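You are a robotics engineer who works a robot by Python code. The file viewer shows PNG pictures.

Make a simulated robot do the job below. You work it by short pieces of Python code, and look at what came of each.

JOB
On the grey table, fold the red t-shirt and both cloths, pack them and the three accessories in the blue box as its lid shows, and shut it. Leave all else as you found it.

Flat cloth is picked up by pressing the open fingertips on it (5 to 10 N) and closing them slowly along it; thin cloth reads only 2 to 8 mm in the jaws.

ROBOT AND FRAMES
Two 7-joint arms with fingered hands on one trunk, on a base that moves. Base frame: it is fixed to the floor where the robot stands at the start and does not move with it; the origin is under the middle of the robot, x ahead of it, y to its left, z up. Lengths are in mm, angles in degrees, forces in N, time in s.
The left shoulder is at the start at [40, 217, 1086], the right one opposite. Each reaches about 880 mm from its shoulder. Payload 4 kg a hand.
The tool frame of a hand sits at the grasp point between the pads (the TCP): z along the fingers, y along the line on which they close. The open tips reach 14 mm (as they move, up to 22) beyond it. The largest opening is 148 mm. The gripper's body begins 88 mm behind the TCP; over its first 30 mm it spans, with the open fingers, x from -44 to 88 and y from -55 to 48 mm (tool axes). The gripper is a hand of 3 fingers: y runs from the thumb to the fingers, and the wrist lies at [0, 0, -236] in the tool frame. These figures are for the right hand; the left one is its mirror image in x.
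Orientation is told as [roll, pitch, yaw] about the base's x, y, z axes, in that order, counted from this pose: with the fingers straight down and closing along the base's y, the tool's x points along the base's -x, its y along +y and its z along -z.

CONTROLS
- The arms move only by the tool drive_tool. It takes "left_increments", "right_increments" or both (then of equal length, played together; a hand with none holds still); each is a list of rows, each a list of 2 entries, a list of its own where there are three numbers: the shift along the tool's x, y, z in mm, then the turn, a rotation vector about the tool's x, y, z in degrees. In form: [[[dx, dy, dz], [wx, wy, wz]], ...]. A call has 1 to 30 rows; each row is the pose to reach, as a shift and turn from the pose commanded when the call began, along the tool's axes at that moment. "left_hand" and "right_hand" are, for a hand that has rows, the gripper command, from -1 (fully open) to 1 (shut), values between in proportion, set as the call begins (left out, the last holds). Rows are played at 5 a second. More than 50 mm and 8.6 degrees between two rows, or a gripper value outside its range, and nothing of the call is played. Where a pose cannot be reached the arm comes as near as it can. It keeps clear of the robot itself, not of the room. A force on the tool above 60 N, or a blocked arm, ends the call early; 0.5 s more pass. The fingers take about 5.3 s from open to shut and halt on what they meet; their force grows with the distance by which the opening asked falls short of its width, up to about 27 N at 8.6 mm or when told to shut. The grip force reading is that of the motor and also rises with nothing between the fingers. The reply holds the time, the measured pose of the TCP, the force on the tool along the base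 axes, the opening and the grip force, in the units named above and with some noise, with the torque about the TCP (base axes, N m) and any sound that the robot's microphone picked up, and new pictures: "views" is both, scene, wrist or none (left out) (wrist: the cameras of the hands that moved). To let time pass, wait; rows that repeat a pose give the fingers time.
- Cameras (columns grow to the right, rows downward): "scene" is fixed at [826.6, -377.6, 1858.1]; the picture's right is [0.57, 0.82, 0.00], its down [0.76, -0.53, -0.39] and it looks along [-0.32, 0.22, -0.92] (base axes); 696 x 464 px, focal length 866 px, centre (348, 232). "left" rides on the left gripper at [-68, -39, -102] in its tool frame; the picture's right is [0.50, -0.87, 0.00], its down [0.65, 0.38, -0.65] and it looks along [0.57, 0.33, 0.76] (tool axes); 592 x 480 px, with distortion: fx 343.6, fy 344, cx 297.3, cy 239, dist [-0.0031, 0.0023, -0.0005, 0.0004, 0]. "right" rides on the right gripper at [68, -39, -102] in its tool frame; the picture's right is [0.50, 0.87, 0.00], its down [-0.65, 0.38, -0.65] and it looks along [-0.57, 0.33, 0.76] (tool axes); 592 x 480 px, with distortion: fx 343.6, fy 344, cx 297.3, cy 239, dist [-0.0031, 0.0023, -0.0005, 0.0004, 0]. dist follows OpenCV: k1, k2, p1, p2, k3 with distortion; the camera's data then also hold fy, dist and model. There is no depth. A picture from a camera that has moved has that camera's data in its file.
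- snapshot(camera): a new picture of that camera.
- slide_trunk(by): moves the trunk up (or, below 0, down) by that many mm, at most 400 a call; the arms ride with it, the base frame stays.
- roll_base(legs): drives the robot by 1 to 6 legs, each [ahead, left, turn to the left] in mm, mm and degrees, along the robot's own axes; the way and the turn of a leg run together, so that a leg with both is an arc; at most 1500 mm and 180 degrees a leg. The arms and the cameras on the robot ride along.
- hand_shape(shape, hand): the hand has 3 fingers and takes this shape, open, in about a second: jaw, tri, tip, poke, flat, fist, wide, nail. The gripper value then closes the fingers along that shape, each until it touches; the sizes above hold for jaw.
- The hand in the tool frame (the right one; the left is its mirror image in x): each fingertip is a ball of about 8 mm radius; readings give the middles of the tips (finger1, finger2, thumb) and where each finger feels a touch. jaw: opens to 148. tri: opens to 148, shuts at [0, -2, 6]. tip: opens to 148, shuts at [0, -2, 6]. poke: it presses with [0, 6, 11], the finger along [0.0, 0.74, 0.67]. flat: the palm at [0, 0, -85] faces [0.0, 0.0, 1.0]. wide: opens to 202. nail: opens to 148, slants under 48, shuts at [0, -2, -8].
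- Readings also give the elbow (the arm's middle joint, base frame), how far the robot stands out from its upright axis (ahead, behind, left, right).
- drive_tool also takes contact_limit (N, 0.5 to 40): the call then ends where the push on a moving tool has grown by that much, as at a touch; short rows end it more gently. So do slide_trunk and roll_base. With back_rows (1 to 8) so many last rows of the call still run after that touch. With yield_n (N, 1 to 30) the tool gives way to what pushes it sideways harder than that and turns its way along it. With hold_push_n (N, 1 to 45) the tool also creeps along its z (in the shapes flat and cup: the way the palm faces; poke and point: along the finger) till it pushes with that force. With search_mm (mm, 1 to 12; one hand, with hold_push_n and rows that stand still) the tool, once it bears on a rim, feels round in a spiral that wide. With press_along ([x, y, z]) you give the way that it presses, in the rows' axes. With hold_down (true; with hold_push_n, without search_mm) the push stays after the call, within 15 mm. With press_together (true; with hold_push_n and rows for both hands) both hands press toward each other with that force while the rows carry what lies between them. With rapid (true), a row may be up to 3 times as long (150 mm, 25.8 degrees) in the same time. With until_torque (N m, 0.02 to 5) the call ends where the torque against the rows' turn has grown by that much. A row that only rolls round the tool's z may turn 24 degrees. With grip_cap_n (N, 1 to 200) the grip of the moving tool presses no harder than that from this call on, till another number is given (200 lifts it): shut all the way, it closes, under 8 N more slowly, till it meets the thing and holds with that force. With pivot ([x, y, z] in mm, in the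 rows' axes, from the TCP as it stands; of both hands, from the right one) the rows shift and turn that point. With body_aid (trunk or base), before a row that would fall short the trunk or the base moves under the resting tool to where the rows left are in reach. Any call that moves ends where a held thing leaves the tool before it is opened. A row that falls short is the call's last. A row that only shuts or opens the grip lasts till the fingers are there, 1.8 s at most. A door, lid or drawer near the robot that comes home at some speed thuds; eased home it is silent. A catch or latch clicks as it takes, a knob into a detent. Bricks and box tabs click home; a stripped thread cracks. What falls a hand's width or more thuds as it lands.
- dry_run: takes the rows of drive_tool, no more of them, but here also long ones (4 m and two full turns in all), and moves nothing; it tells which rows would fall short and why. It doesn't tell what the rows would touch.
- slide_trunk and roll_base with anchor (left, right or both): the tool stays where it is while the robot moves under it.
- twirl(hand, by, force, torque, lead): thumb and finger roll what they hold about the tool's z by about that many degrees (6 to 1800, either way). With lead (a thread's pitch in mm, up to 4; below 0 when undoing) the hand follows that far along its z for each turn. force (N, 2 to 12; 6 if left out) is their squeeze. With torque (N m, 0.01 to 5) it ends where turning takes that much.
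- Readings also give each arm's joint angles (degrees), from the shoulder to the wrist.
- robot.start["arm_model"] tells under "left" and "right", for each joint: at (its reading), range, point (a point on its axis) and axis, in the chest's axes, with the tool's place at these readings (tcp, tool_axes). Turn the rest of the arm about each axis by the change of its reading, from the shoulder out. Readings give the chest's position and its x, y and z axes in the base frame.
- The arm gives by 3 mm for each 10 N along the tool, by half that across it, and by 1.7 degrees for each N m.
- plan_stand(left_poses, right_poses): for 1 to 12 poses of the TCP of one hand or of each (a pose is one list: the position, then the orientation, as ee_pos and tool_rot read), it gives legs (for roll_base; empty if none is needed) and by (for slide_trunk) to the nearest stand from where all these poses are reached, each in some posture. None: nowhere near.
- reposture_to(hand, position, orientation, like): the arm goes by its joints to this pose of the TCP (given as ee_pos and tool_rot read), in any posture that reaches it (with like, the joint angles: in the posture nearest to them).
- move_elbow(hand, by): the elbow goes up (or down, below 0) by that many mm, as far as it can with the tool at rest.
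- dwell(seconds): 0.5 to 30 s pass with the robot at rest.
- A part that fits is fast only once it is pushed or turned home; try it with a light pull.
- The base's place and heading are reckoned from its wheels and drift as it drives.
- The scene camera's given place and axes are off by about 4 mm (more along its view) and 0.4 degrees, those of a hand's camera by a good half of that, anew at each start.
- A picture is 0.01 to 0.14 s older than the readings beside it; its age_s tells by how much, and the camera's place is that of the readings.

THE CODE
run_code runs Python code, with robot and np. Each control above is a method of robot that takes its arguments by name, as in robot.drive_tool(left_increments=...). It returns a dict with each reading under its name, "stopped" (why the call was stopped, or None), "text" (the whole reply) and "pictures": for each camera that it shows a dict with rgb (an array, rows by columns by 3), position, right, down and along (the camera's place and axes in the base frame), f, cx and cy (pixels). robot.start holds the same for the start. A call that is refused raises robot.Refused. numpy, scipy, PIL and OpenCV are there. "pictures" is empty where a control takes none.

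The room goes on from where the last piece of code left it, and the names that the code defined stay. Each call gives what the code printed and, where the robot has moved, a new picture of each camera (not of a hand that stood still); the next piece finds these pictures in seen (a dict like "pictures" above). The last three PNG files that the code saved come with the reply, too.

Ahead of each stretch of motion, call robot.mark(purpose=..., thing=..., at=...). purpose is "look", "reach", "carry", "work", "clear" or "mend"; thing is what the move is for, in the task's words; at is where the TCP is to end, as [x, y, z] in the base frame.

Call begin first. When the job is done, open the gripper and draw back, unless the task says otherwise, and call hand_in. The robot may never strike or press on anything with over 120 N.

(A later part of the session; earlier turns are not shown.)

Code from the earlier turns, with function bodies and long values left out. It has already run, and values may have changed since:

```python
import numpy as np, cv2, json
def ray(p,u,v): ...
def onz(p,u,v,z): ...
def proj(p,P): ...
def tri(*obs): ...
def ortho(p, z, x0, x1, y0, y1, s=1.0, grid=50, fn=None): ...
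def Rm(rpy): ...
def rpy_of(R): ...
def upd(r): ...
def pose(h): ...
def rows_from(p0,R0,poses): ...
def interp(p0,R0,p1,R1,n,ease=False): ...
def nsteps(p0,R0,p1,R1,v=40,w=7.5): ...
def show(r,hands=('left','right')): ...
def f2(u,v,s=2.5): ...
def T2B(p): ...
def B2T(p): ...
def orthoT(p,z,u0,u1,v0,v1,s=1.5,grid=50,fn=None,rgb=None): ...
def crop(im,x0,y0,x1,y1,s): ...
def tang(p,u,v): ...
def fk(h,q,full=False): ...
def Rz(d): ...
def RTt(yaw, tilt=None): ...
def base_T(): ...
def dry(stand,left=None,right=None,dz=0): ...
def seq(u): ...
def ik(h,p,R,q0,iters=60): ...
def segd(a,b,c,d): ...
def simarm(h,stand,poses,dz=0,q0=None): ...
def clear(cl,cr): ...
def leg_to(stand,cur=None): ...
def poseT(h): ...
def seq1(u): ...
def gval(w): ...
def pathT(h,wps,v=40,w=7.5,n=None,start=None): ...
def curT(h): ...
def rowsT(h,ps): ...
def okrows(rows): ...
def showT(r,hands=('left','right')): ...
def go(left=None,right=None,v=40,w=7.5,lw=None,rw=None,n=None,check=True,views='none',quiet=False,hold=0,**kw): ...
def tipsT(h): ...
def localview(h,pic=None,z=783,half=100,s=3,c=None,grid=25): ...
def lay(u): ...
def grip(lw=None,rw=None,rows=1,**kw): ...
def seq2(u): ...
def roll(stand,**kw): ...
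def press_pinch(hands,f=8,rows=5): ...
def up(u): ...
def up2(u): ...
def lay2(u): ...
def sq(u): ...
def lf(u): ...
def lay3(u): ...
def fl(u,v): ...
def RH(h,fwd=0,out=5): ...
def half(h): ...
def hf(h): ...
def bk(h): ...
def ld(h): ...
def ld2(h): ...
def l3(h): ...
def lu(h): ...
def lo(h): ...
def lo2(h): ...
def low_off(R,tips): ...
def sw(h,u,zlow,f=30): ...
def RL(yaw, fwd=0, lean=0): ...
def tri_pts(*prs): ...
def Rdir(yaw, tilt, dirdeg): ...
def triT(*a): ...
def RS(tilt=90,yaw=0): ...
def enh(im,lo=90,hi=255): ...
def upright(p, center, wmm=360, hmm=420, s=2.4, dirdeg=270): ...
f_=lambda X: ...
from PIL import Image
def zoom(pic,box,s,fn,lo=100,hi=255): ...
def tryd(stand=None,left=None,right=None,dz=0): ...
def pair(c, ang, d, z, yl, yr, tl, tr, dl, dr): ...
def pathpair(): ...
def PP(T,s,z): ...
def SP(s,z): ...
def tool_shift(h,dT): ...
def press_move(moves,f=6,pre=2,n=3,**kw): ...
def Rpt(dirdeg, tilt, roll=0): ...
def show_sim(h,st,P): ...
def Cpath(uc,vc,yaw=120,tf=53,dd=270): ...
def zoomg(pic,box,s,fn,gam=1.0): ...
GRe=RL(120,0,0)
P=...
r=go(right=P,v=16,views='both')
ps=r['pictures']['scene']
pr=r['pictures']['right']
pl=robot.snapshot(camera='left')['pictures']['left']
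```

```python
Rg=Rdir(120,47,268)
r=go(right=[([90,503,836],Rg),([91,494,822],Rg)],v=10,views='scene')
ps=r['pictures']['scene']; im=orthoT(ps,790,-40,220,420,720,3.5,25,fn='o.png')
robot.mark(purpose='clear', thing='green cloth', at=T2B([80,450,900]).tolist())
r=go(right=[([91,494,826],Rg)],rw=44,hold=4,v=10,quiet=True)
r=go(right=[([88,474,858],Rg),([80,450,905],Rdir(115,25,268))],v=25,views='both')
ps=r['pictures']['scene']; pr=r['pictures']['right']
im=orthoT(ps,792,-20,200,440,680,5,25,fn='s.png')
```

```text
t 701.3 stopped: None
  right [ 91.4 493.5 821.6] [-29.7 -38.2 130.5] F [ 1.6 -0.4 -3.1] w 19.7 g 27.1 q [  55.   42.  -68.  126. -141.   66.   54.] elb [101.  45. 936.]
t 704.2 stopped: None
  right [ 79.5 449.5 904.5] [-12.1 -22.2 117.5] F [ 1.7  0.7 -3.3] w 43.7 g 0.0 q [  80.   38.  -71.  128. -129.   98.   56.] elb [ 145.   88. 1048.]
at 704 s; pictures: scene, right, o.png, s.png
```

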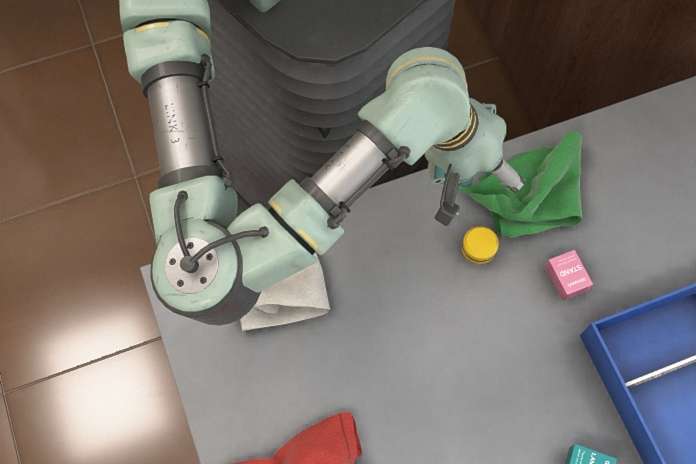

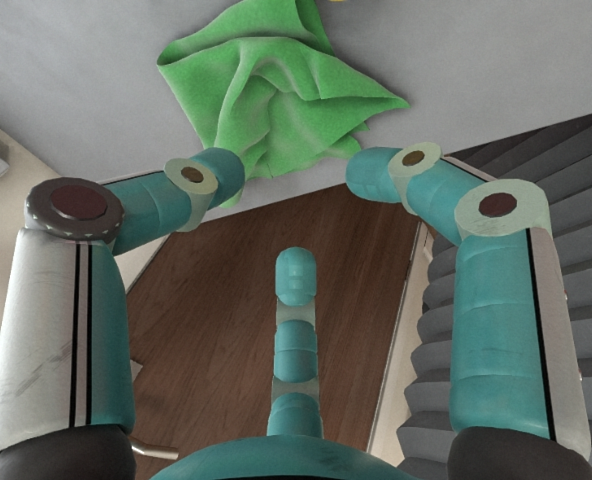

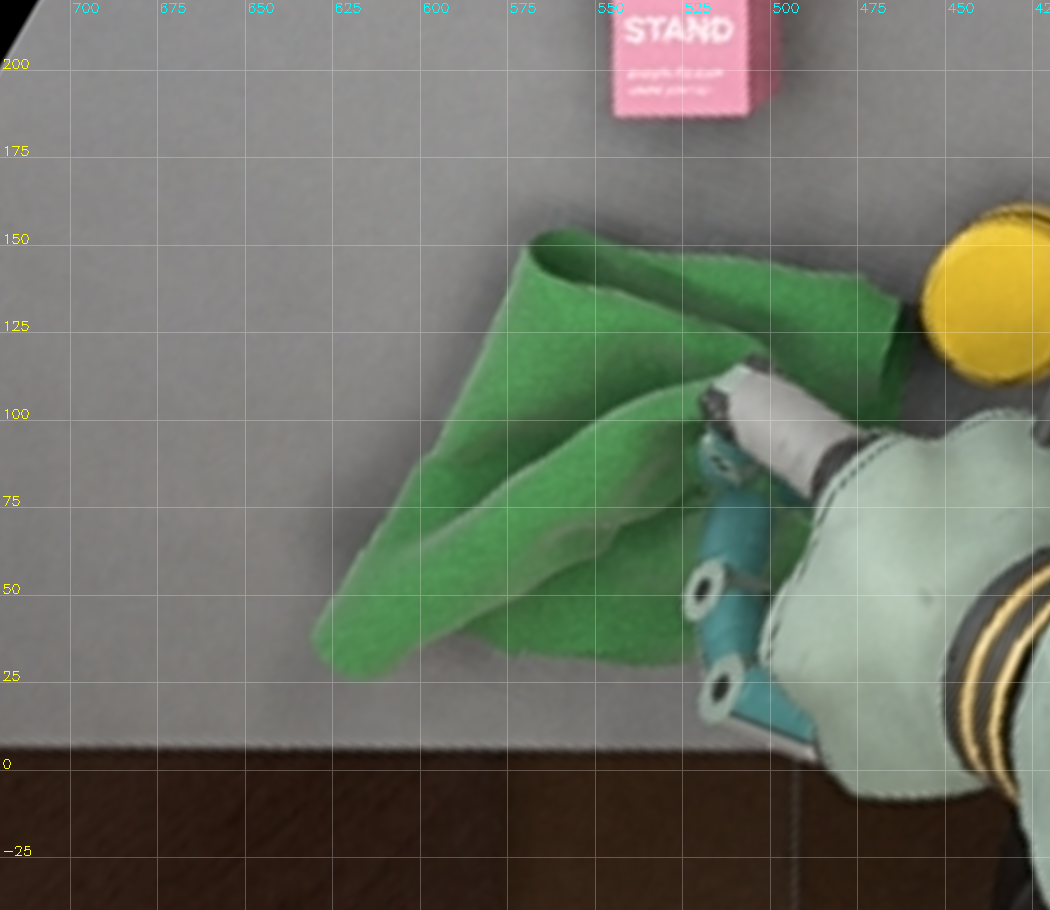

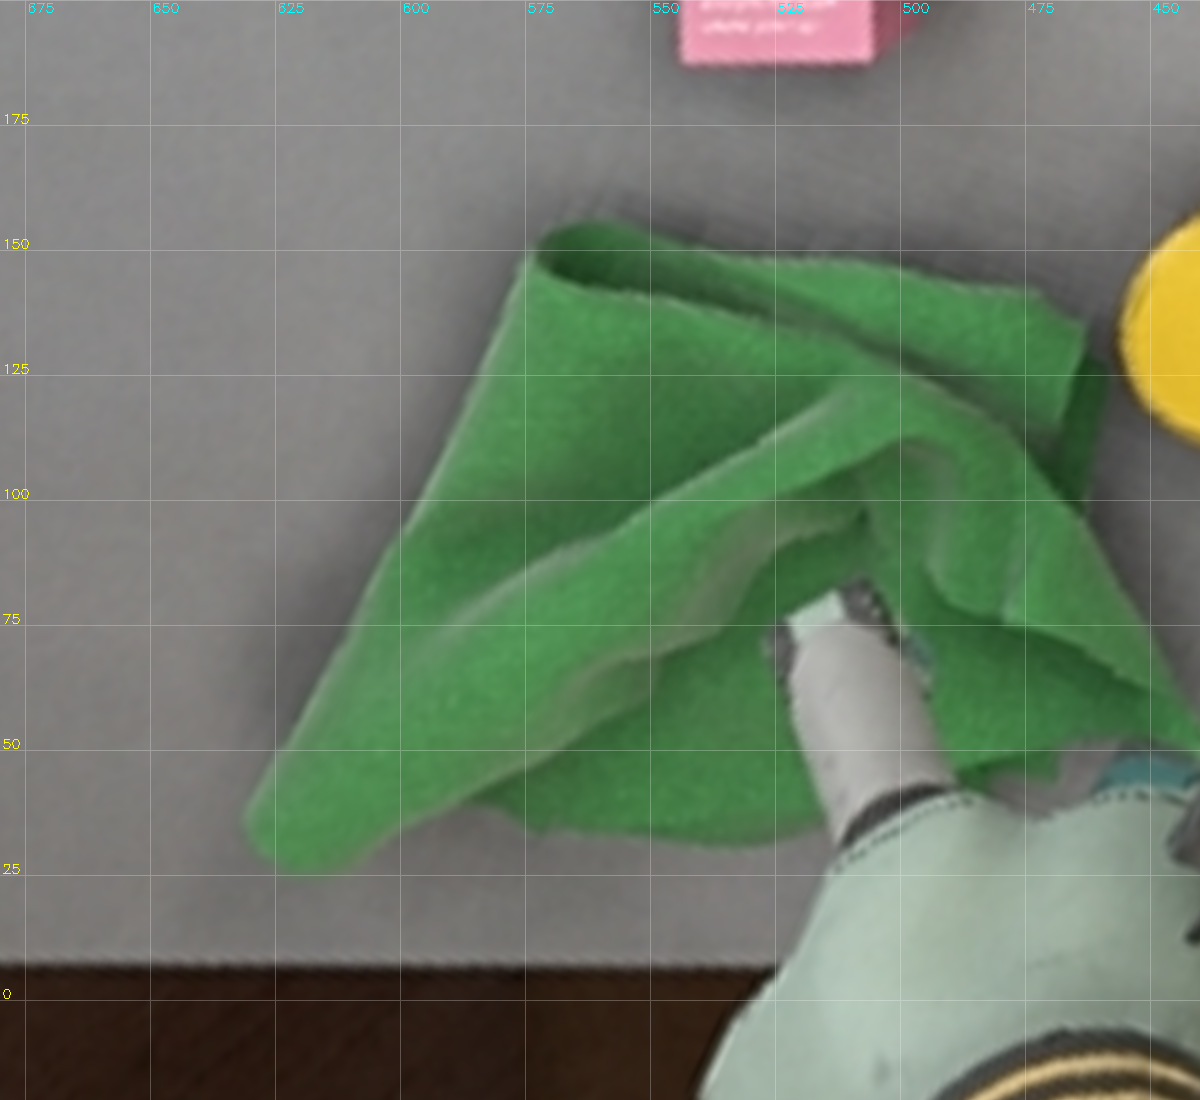

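```python
print(base_T(), poseT('left')[0], poseT('right')[0])
ps=robot.snapshot(camera='scene')['pictures']['scene']; pr=robot.snapshot(camera='right')['pictures']['right']; pl=robot.snapshot(camera='left')['pictures']['left']
zoomg(pr,(140,0,430,220),4.8,'r.png')
im=orthoT(pr,790,-10,190,410,660,5,25,fn='o.png')
zoomg(ps,(455,115,600,250),9,'s.png')
```

```text
[-336.2  334.5   23.8] [249.5 788.9 929.9] [ 79.5 449.5 904.5]
at 704 s; pictures: r.png, o.png, s.png
```

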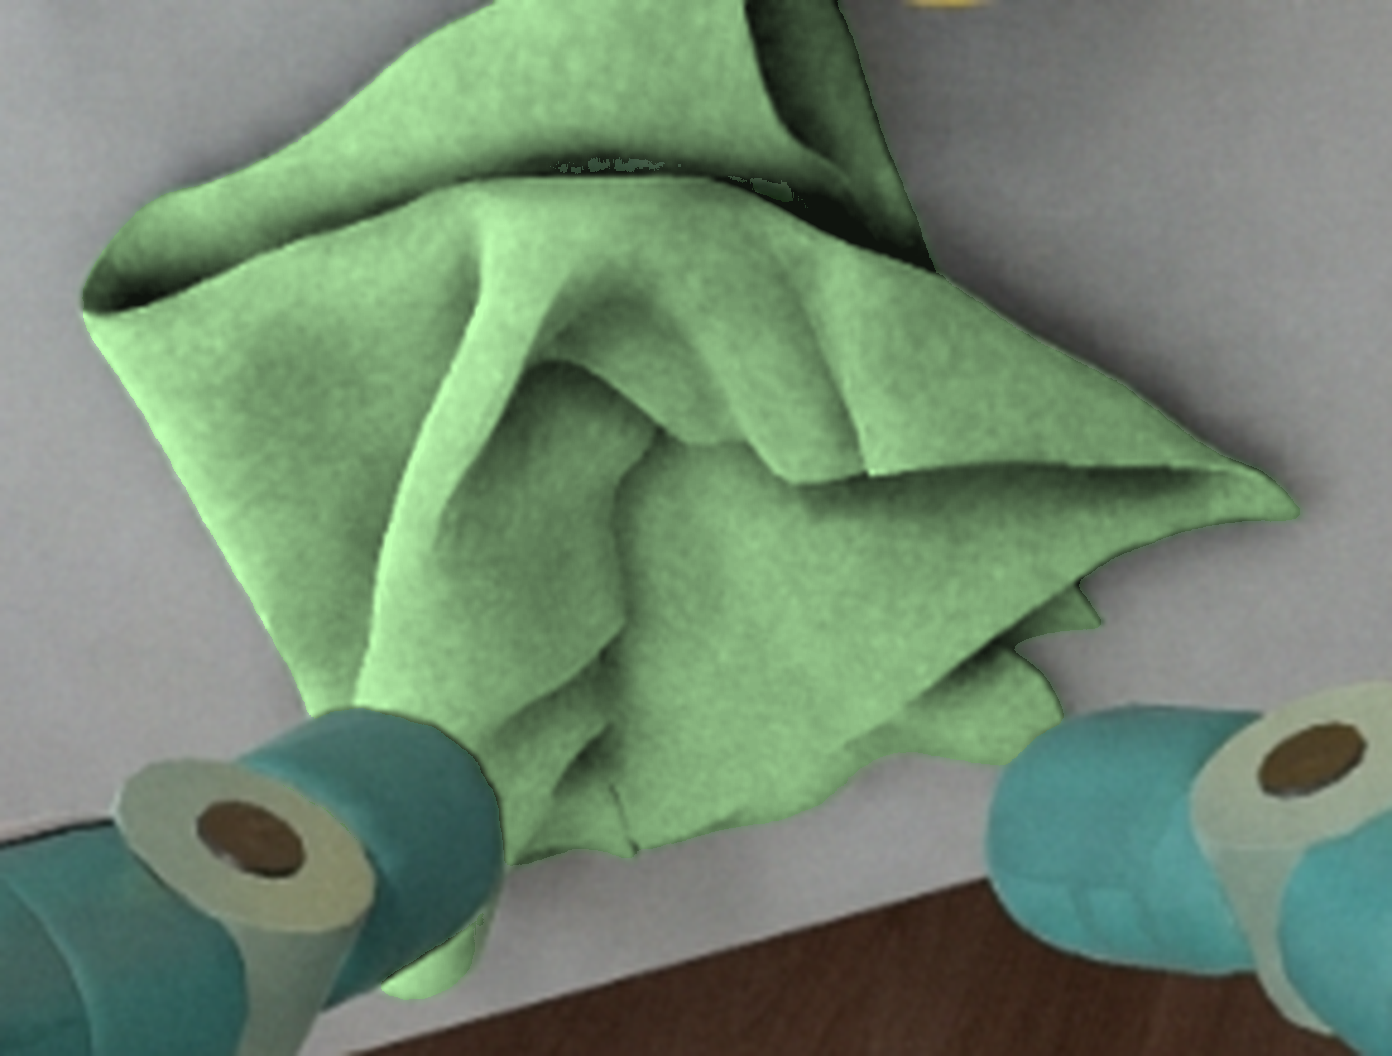

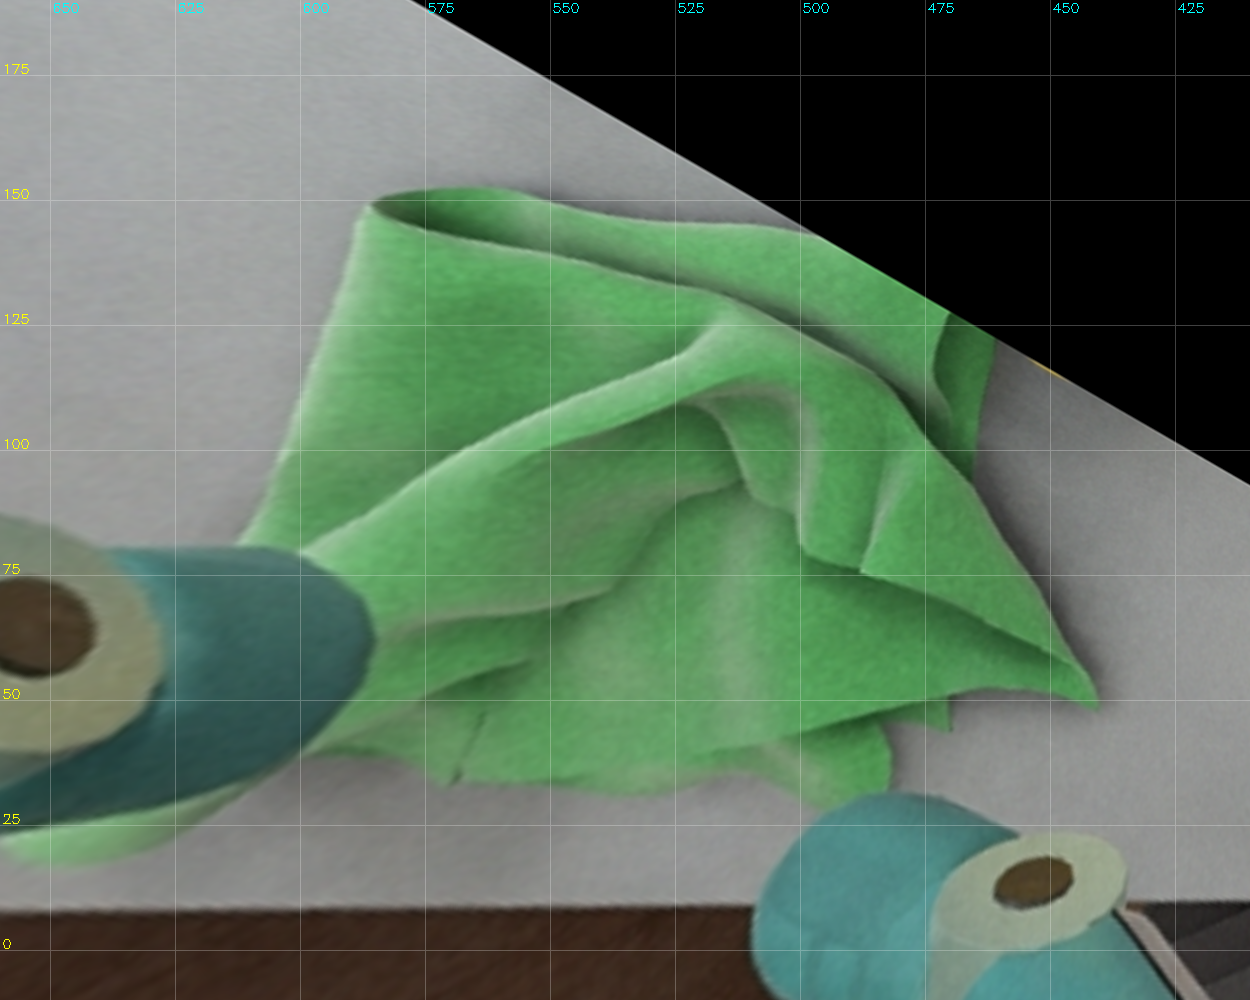

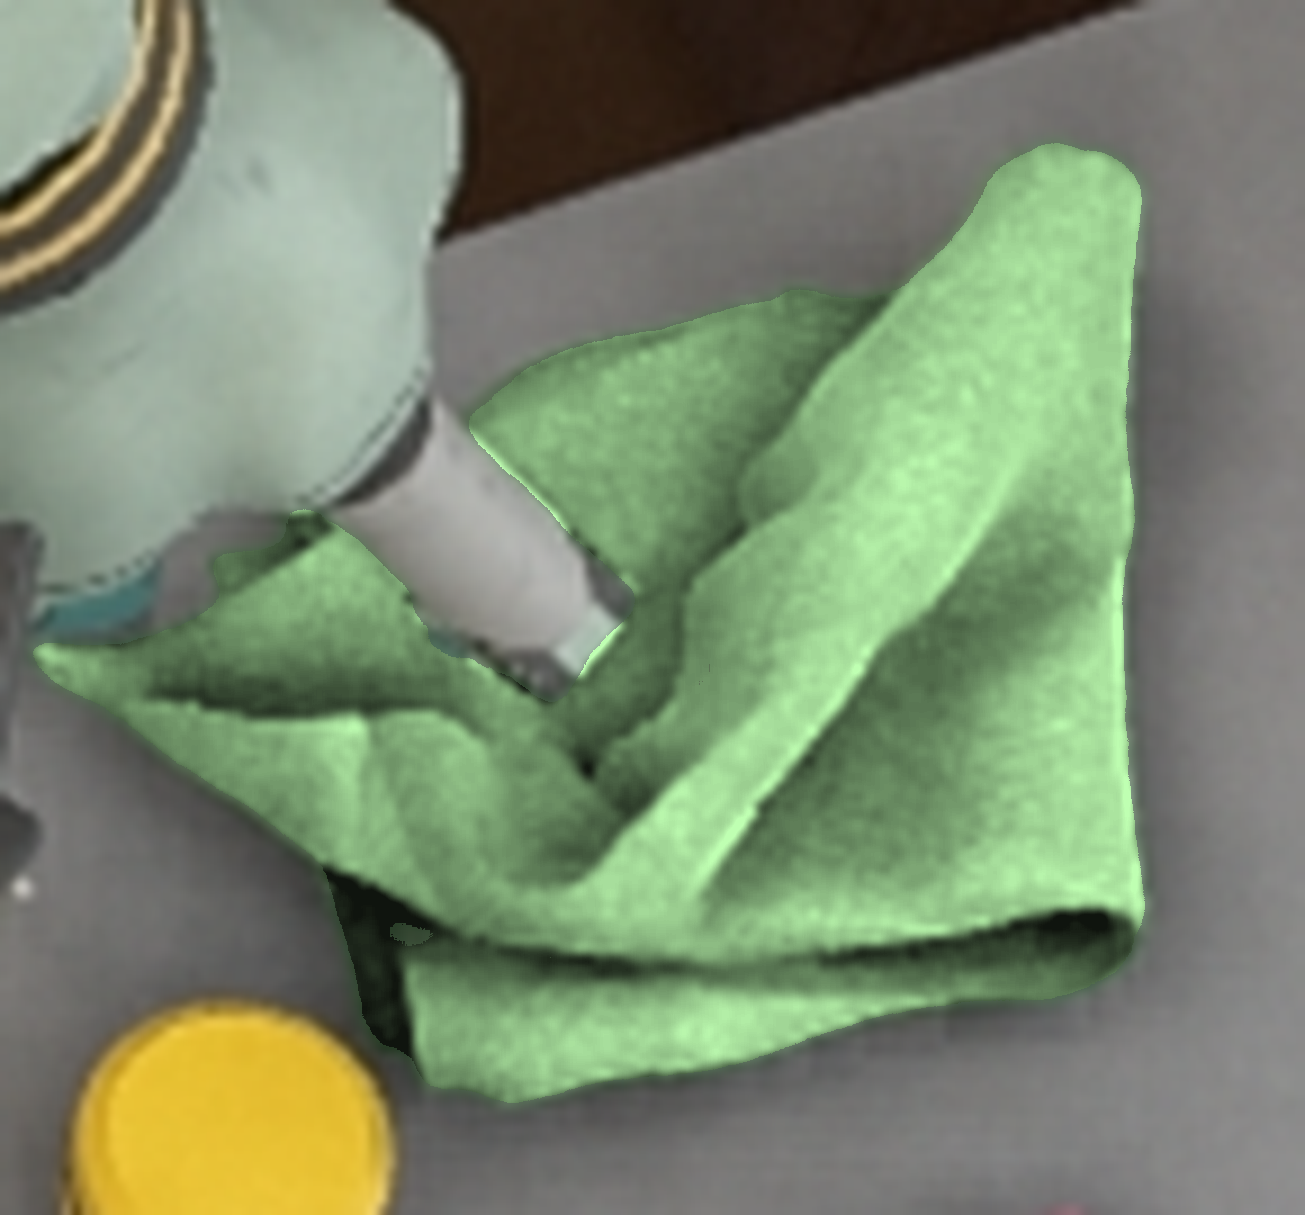

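```python
Rs=RL(60,0,0)
P=[([85,300,900],RL(85,0,-8)),([83,156,850],Rs),([83,156,815],Rs)]
print(str(tryd(right=P+[([83,156,797],Rs),([83,140,797],Rs),([215,270,797],Rs)]))[:400])
robot.mark(purpose='mend', thing='white cloth', at=T2B([215,270,800]).tolist())
r=go(right=P[:2],rw=50,v=40,views='wrist')
pr=r['pictures']['right']
b=localview('right',pr,z=795,half=100,s=5); Image.fromarray(b).save('o.png')
```

```text
every row is in reach
t 706.8 stopped: None
  right [ 83.2 155.6 849. ] [-0.2 -0.3 60. ] F [ 1.5  1.  -1.3] w 49.1 g 0.1 q [  75.   77.  -74.  140. -130.  114.   79.] elb [  30. -121. 1070.]
at 707 s; pictures: scene, right, o.png
```

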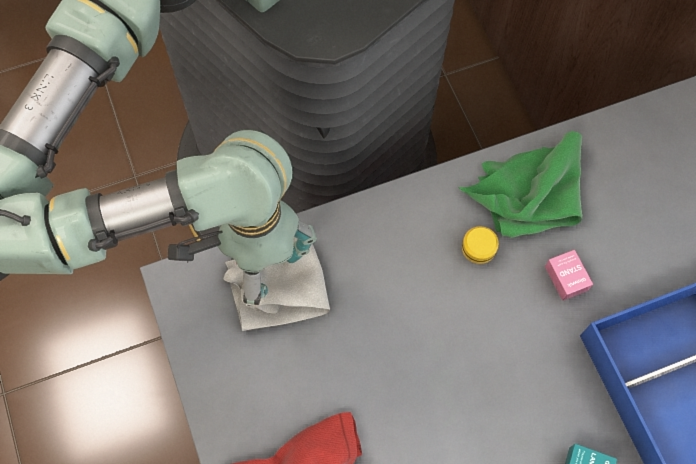

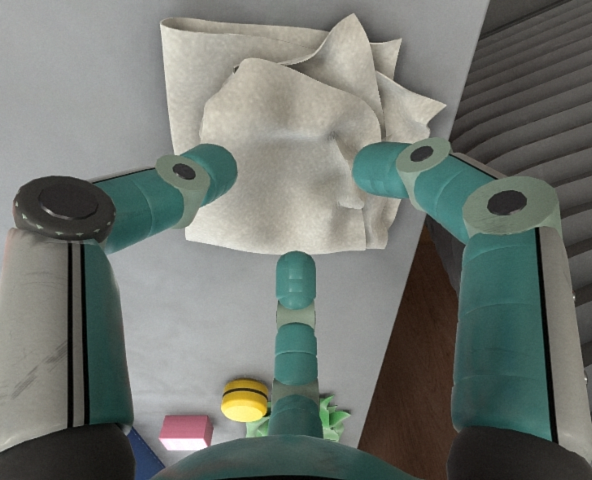

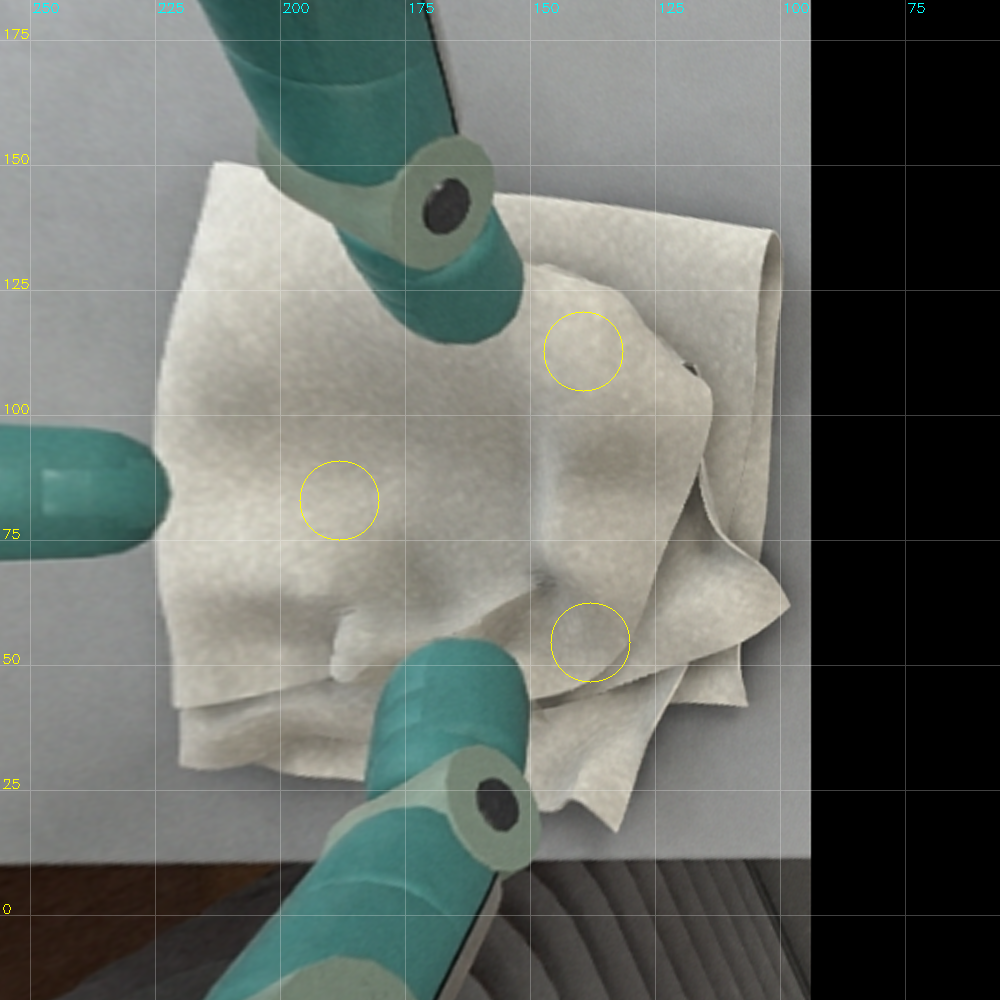

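```python
r=go(right=[([85,158,806],Rs)],v=15,quiet=True)
r=press_move({'right':[0,0,0]},f=4.5,pre=3,n=1)
r=press_move({'right':[0,-8,0]},f=4.5,pre=0,n=4,right_hand=gval(74))
r=press_move({'right':[132,120,0]},f=4.5,pre=0,n=9)
p=poseT('right')[0]
r=go(right=[([p[0],p[1],850],Rs),([150,340,900],RL(80,0,-5))],v=30,views='both')
ps=r['pictures']['scene']
im=orthoT(ps,792,100,320,150,400,4.5,25,fn='s.png')
```

```text
t 709.6 stopped: None
  left [249.4 788.1 930.1] [-12.6  -7.2  45.6] F [-0.5  0.2 -0.9] w 45.6 g 0.1 q [ 102.   14. -113.   34.  -88.   90.  -78.] elb [ -86.  747. 1156.]
  right [ 85.5 157.3 798.1] [-0.3 -0.2 59.9] F [ 1.1 -0.2  0.1] w 49.4 g 0.0 q [  67.   76.  -77.  138. -135.  107.   82.] elb [  30. -119. 1051.]
t 711.1 stopped: None
  left [249.4 788.  930. ] [-12.6  -7.2  45.6] F [ 0.2  0.3 -0.9] w 45.6 g 0.1 q [ 102.   14. -113.   34.  -88.   90.  -78.] elb [ -86.  747. 1156.]
  right [ 85.2 149.8 794.9] [-0.1 -0.2 59.9] F [1.5 0.5 1. ] w 54.5 g 2.0 q [  66.   77.  -77.  138. -135.  105.   81.] elb [  23. -125. 1053.]
t 713.6 stopped: None
  left [249.2 788.5 930.3] [-12.6  -7.2  45.6] F [-0.3  0.9 -0.7] w 45.6 g 0.2 q [ 102.   14. -113.   34.  -88.   89.  -78.] elb [ -86.  748. 1156.]
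  right [216.6 269.7 796.2] [ 0.  0. 60.] F [ 0.5 -0.8  4. ] w 51.3 g 0.4 q [  74.   52.  -78.  105. -136.  112.   70.] elb [ 117.    6. 1031.]
t 715.5 stopped: None
  right [149.8 340.7 897.7] [ 0.7 -4.8 79.9] F [ 1.9  0.4 -2.3] w 73.7 g 0.1 q [  86.   46.  -75.  117. -129.  120.   64.] elb [ 137.   46. 1078.]
at 715 s; pictures: scene, right, s.png
```

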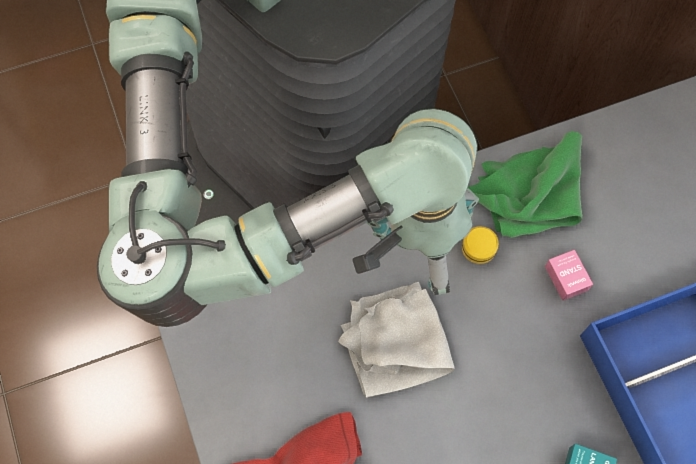

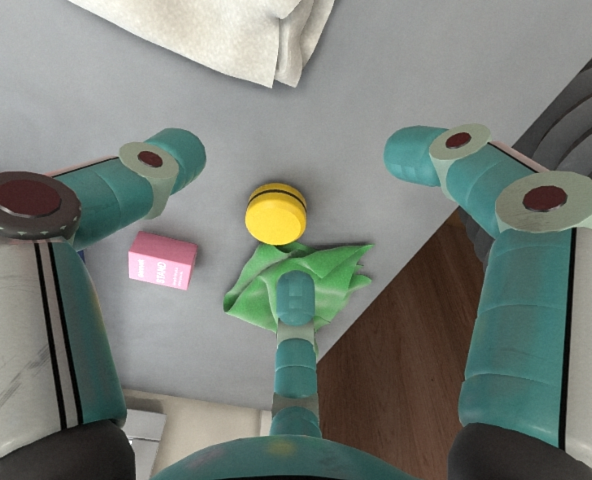

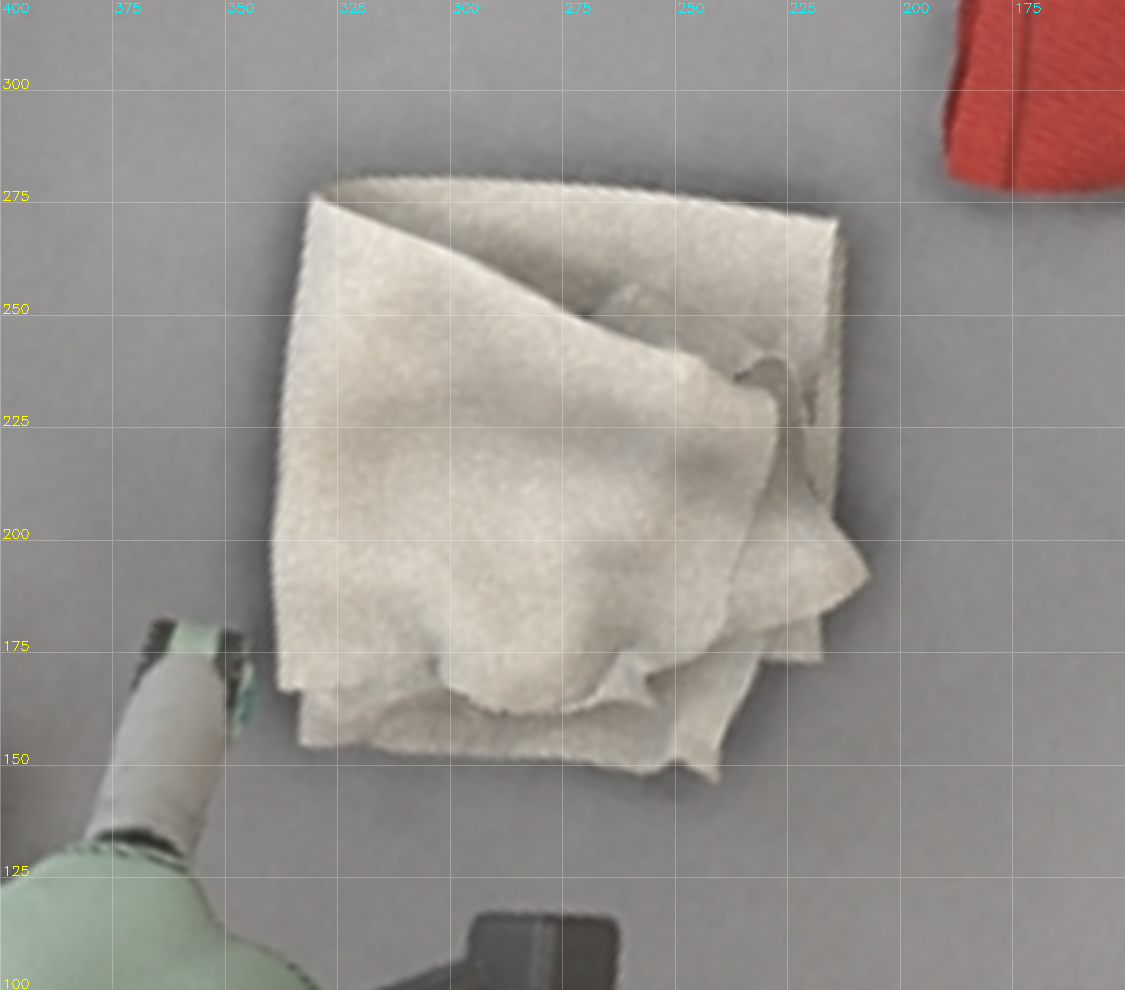

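```python
robot.mark(purpose='mend', thing='green cloth', at=T2B([54,450,797]).tolist())
GL1=RL(55,0,4); GR1=RL(148,0,-4)
L=[([120,700,890],RL(50,5,4)),([36,620,835],GL1)]; R=[([80,420,880],RL(120,0,-5)),([54,450,830],GR1)]
o=simarm('left',tuple(base_T()),L); print([tuple(np.round(pts[1]).astype(int).tolist()) for q,err,pts in o])
r=go(left=L,right=R,lw=44,rw=42,v=32,views='wrist')
pr=r['pictures']['right']; pl=r['pictures']['left']
a=localview('left',pl,z=790,half=80,s=5); b=localview('right',pr,z=785,half=80,s=5)
Image.fromarray(np.hstack([a,b])).save('o.png')
zoomg(pr,(20,100,380,330),3.8,'r.png')
```

```text
[(-153, 820, 1185), (-149, 822, 1168)]
t 719.0 stopped: None
  left [ 36.5 619.3 834.6] [-2.3  3.3 55.2] F [ 0.2  0.1 -0.3] w 45.6 g 0.1 q [ 106.   29. -116.  109. -102.   77.   -6.] elb [-152.  820. 1170.]
  right [ 54.  450.8 827.2] [ -3.3  -2.  147.9] F [ 1.5 -0.2 -1.6] w 41.6 g 0.1 q [  85.   26.  -89.  119. -130.  106.   26.] elb [ 152.  173. 1063.]
at 719 s; pictures: scene, right, left, o.png, r.png
```

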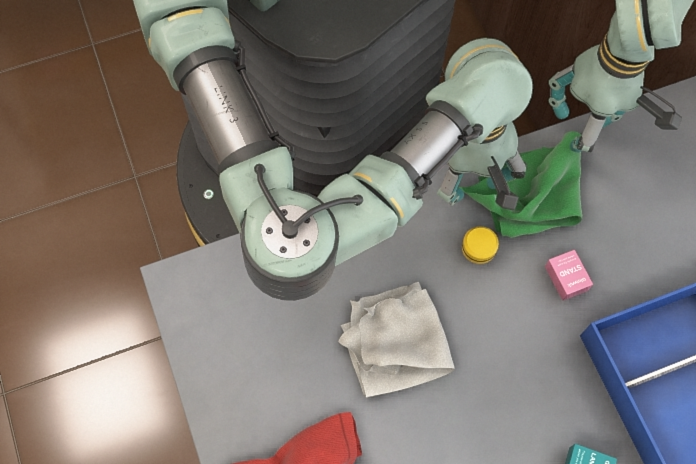

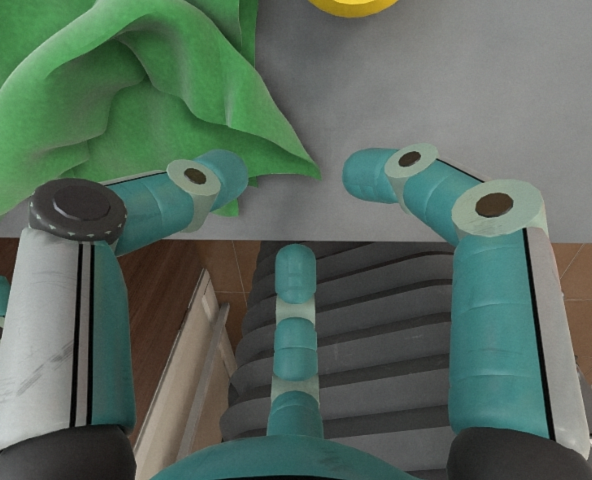

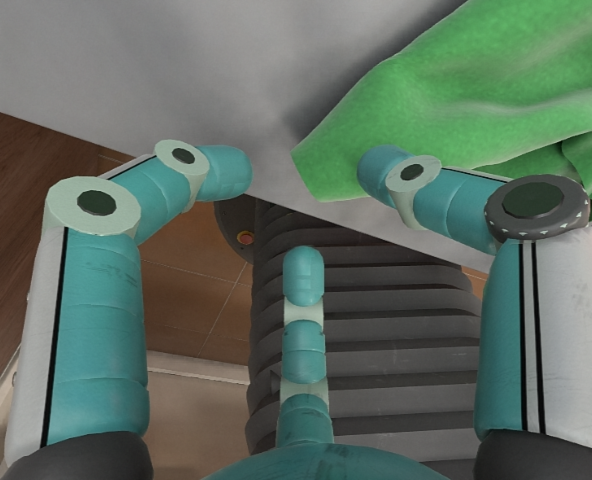

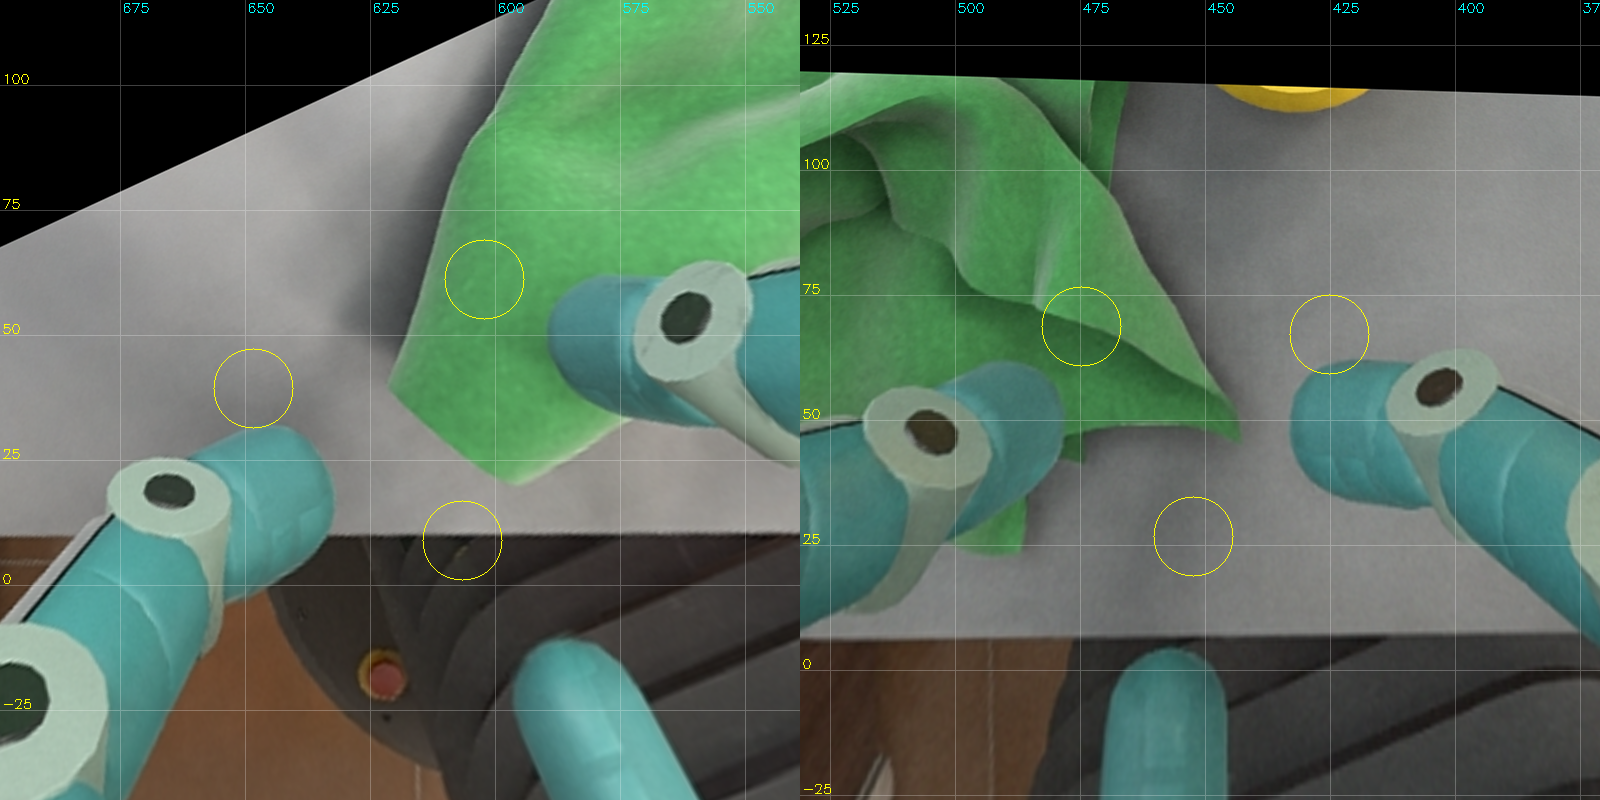

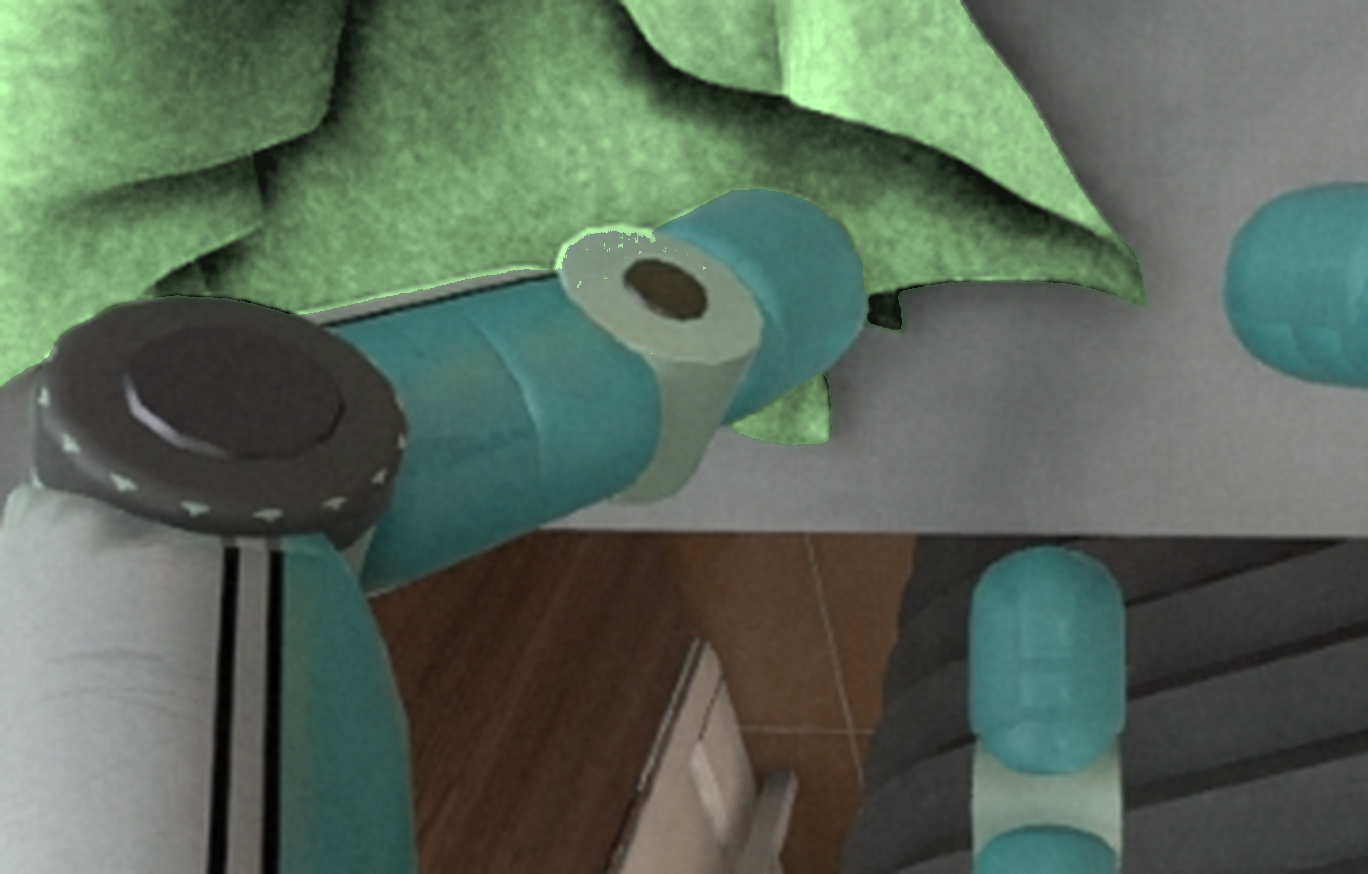

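```python
GL1=RL(55,2,5); GR1=RL(148,0,-6)
r=go(left=[([40,611,822],GL1),([40,610,804],GL1)],right=[([56,453,818],GR1),([56,453,802],GR1)],v=14,quiet=True)
r=press_pinch(['left','right'],f=7,rows=4)
r=go(left=[([44,612,845],GL1)],right=[([56,448,845],GR1)],v=18,views='both')
print(r['left_fingertips'],r['right_fingertips'])
```

```text
t 721.6 stopped: None
  left [ 40.9 608.9 796.2] [-4.3  2.5 55.2] F [-0.4  2.6  7.3] w 45.6 g 0.1 q [ 101.   28. -116.  109. -107.   73.   -1.] elb [-142.  817. 1142.]
  right [ 56.1 454.  796.7] [ -5.2  -2.6 148.3] F [ 1.6 -2.7  8. ] w 42.1 g 0.0 q [  81.   26.  -91.  119. -134.  102.   27.] elb [ 150.  168. 1040.]
t 725.0 stopped: None
  left [ 40.7 608.4 796.1] [-4.5  2.7 55.1] F [-0.4  2.1  6.5] w 0.0 g 27.0 q [ 101.   28. -116.  109. -107.   73.   -1.] elb [-144.  818. 1141.]
  right [ 55.7 455.2 795.8] [ -5.5  -3.  148.3] F [ 1.7 -0.5  7.4] w 0.0 g 27.4 q [  81.   26.  -91.  119. -134.  102.   27.] elb [ 149.  166. 1038.]
[[[-2.3, 6.6, 3.8], [6.4, 4.1, 5.9], [0.1, -8.2, 5.9]], [[7.3, 5.1, 4.9], [-6.6, 2.7, 6.1], [-0.4, -3.7, 7.4]]]
t 726.5 stopped: None
  left [ 43.9 611.5 841.8] [-4.5  3.4 54.6] F [-0.5  0.4 -1.4] w 0.0 g 26.6 q [ 105.   29. -114.  109. -102.   77.   -6.] elb [-153.  820. 1169.]
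  right [ 56.5 447.2 841. ] [ -4.8  -3.  148.3] F [ 1.7  0.4 -2.3] w 0.0 g 24.4 q [  86.   27.  -88.  121. -129.  105.   26.] elb [ 152.  162. 1070.]
[[-2.3, 6.6, 3.8], [5.9, 3.6, 6.6], [0.1, -8.2, 5.9]] [[-2.5, 5.8, 2.3], [-7.5, -0.6, 5.2], [-0.4, -3.7, 7.4]]
at 727 s; pictures: scene, right, left
```

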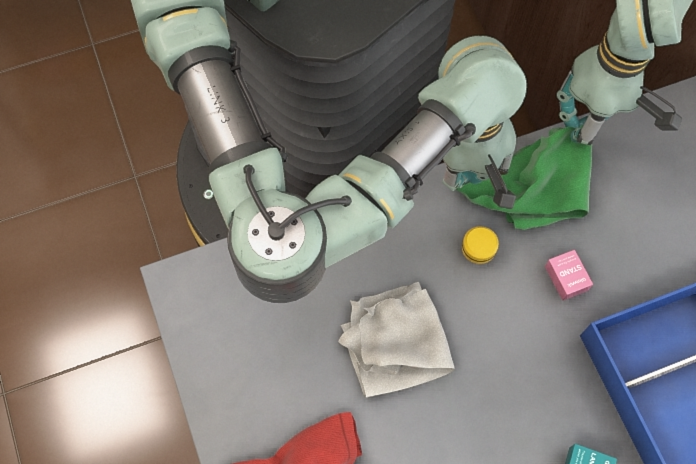

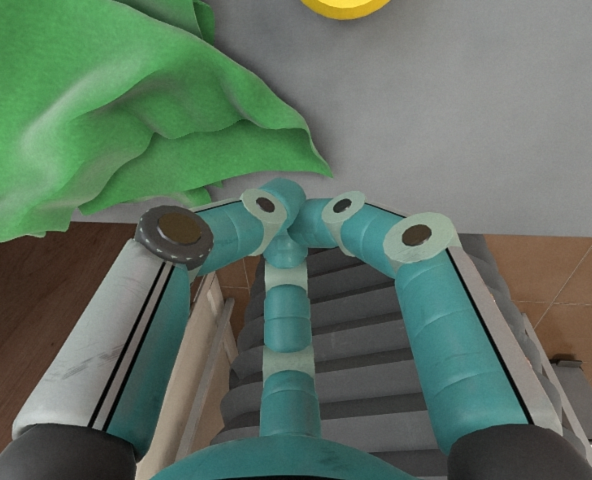

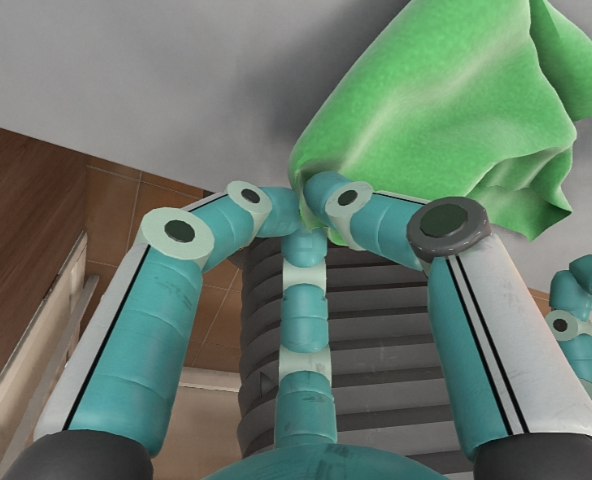

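```python
GR1=Rdir(150,7,240)
r=go(left=[([46,618,830],GL1)],right=[([55,452,835],GR1)],rw=50,v=8,hold=3,views='wrist')
pr=r['pictures']['right']
b=localview('right',pr,z=785,half=80,s=6); Image.fromarray(b).save('o.png'); print(tipsT('right'))
```

```text
t 728.2 stopped: None
  left [ 45.9 618.3 827. ] [-4.5  3.4 54.6] F [-0.4  0.  -0.9] w 0.0 g 26.6 q [ 104.   29. -115.  108. -103.   76.   -6.] elb [-153.  823. 1159.]
  right [ 54.9 452.8 834.9] [ -7.1  -0.2 149.9] F [ 1.3 -0.3 -1.8] w 49.7 g 0.1 q [  86.   26.  -90.  123. -133.  105.   28.] elb [ 152.  171. 1070.]
[array([ 72.1, 424.4, 826.7]), array([ 22.1, 452.9, 827.6]), array([ 71.5, 482.5, 833. ])]
at 728 s; pictures: scene, right, left, o.png
```

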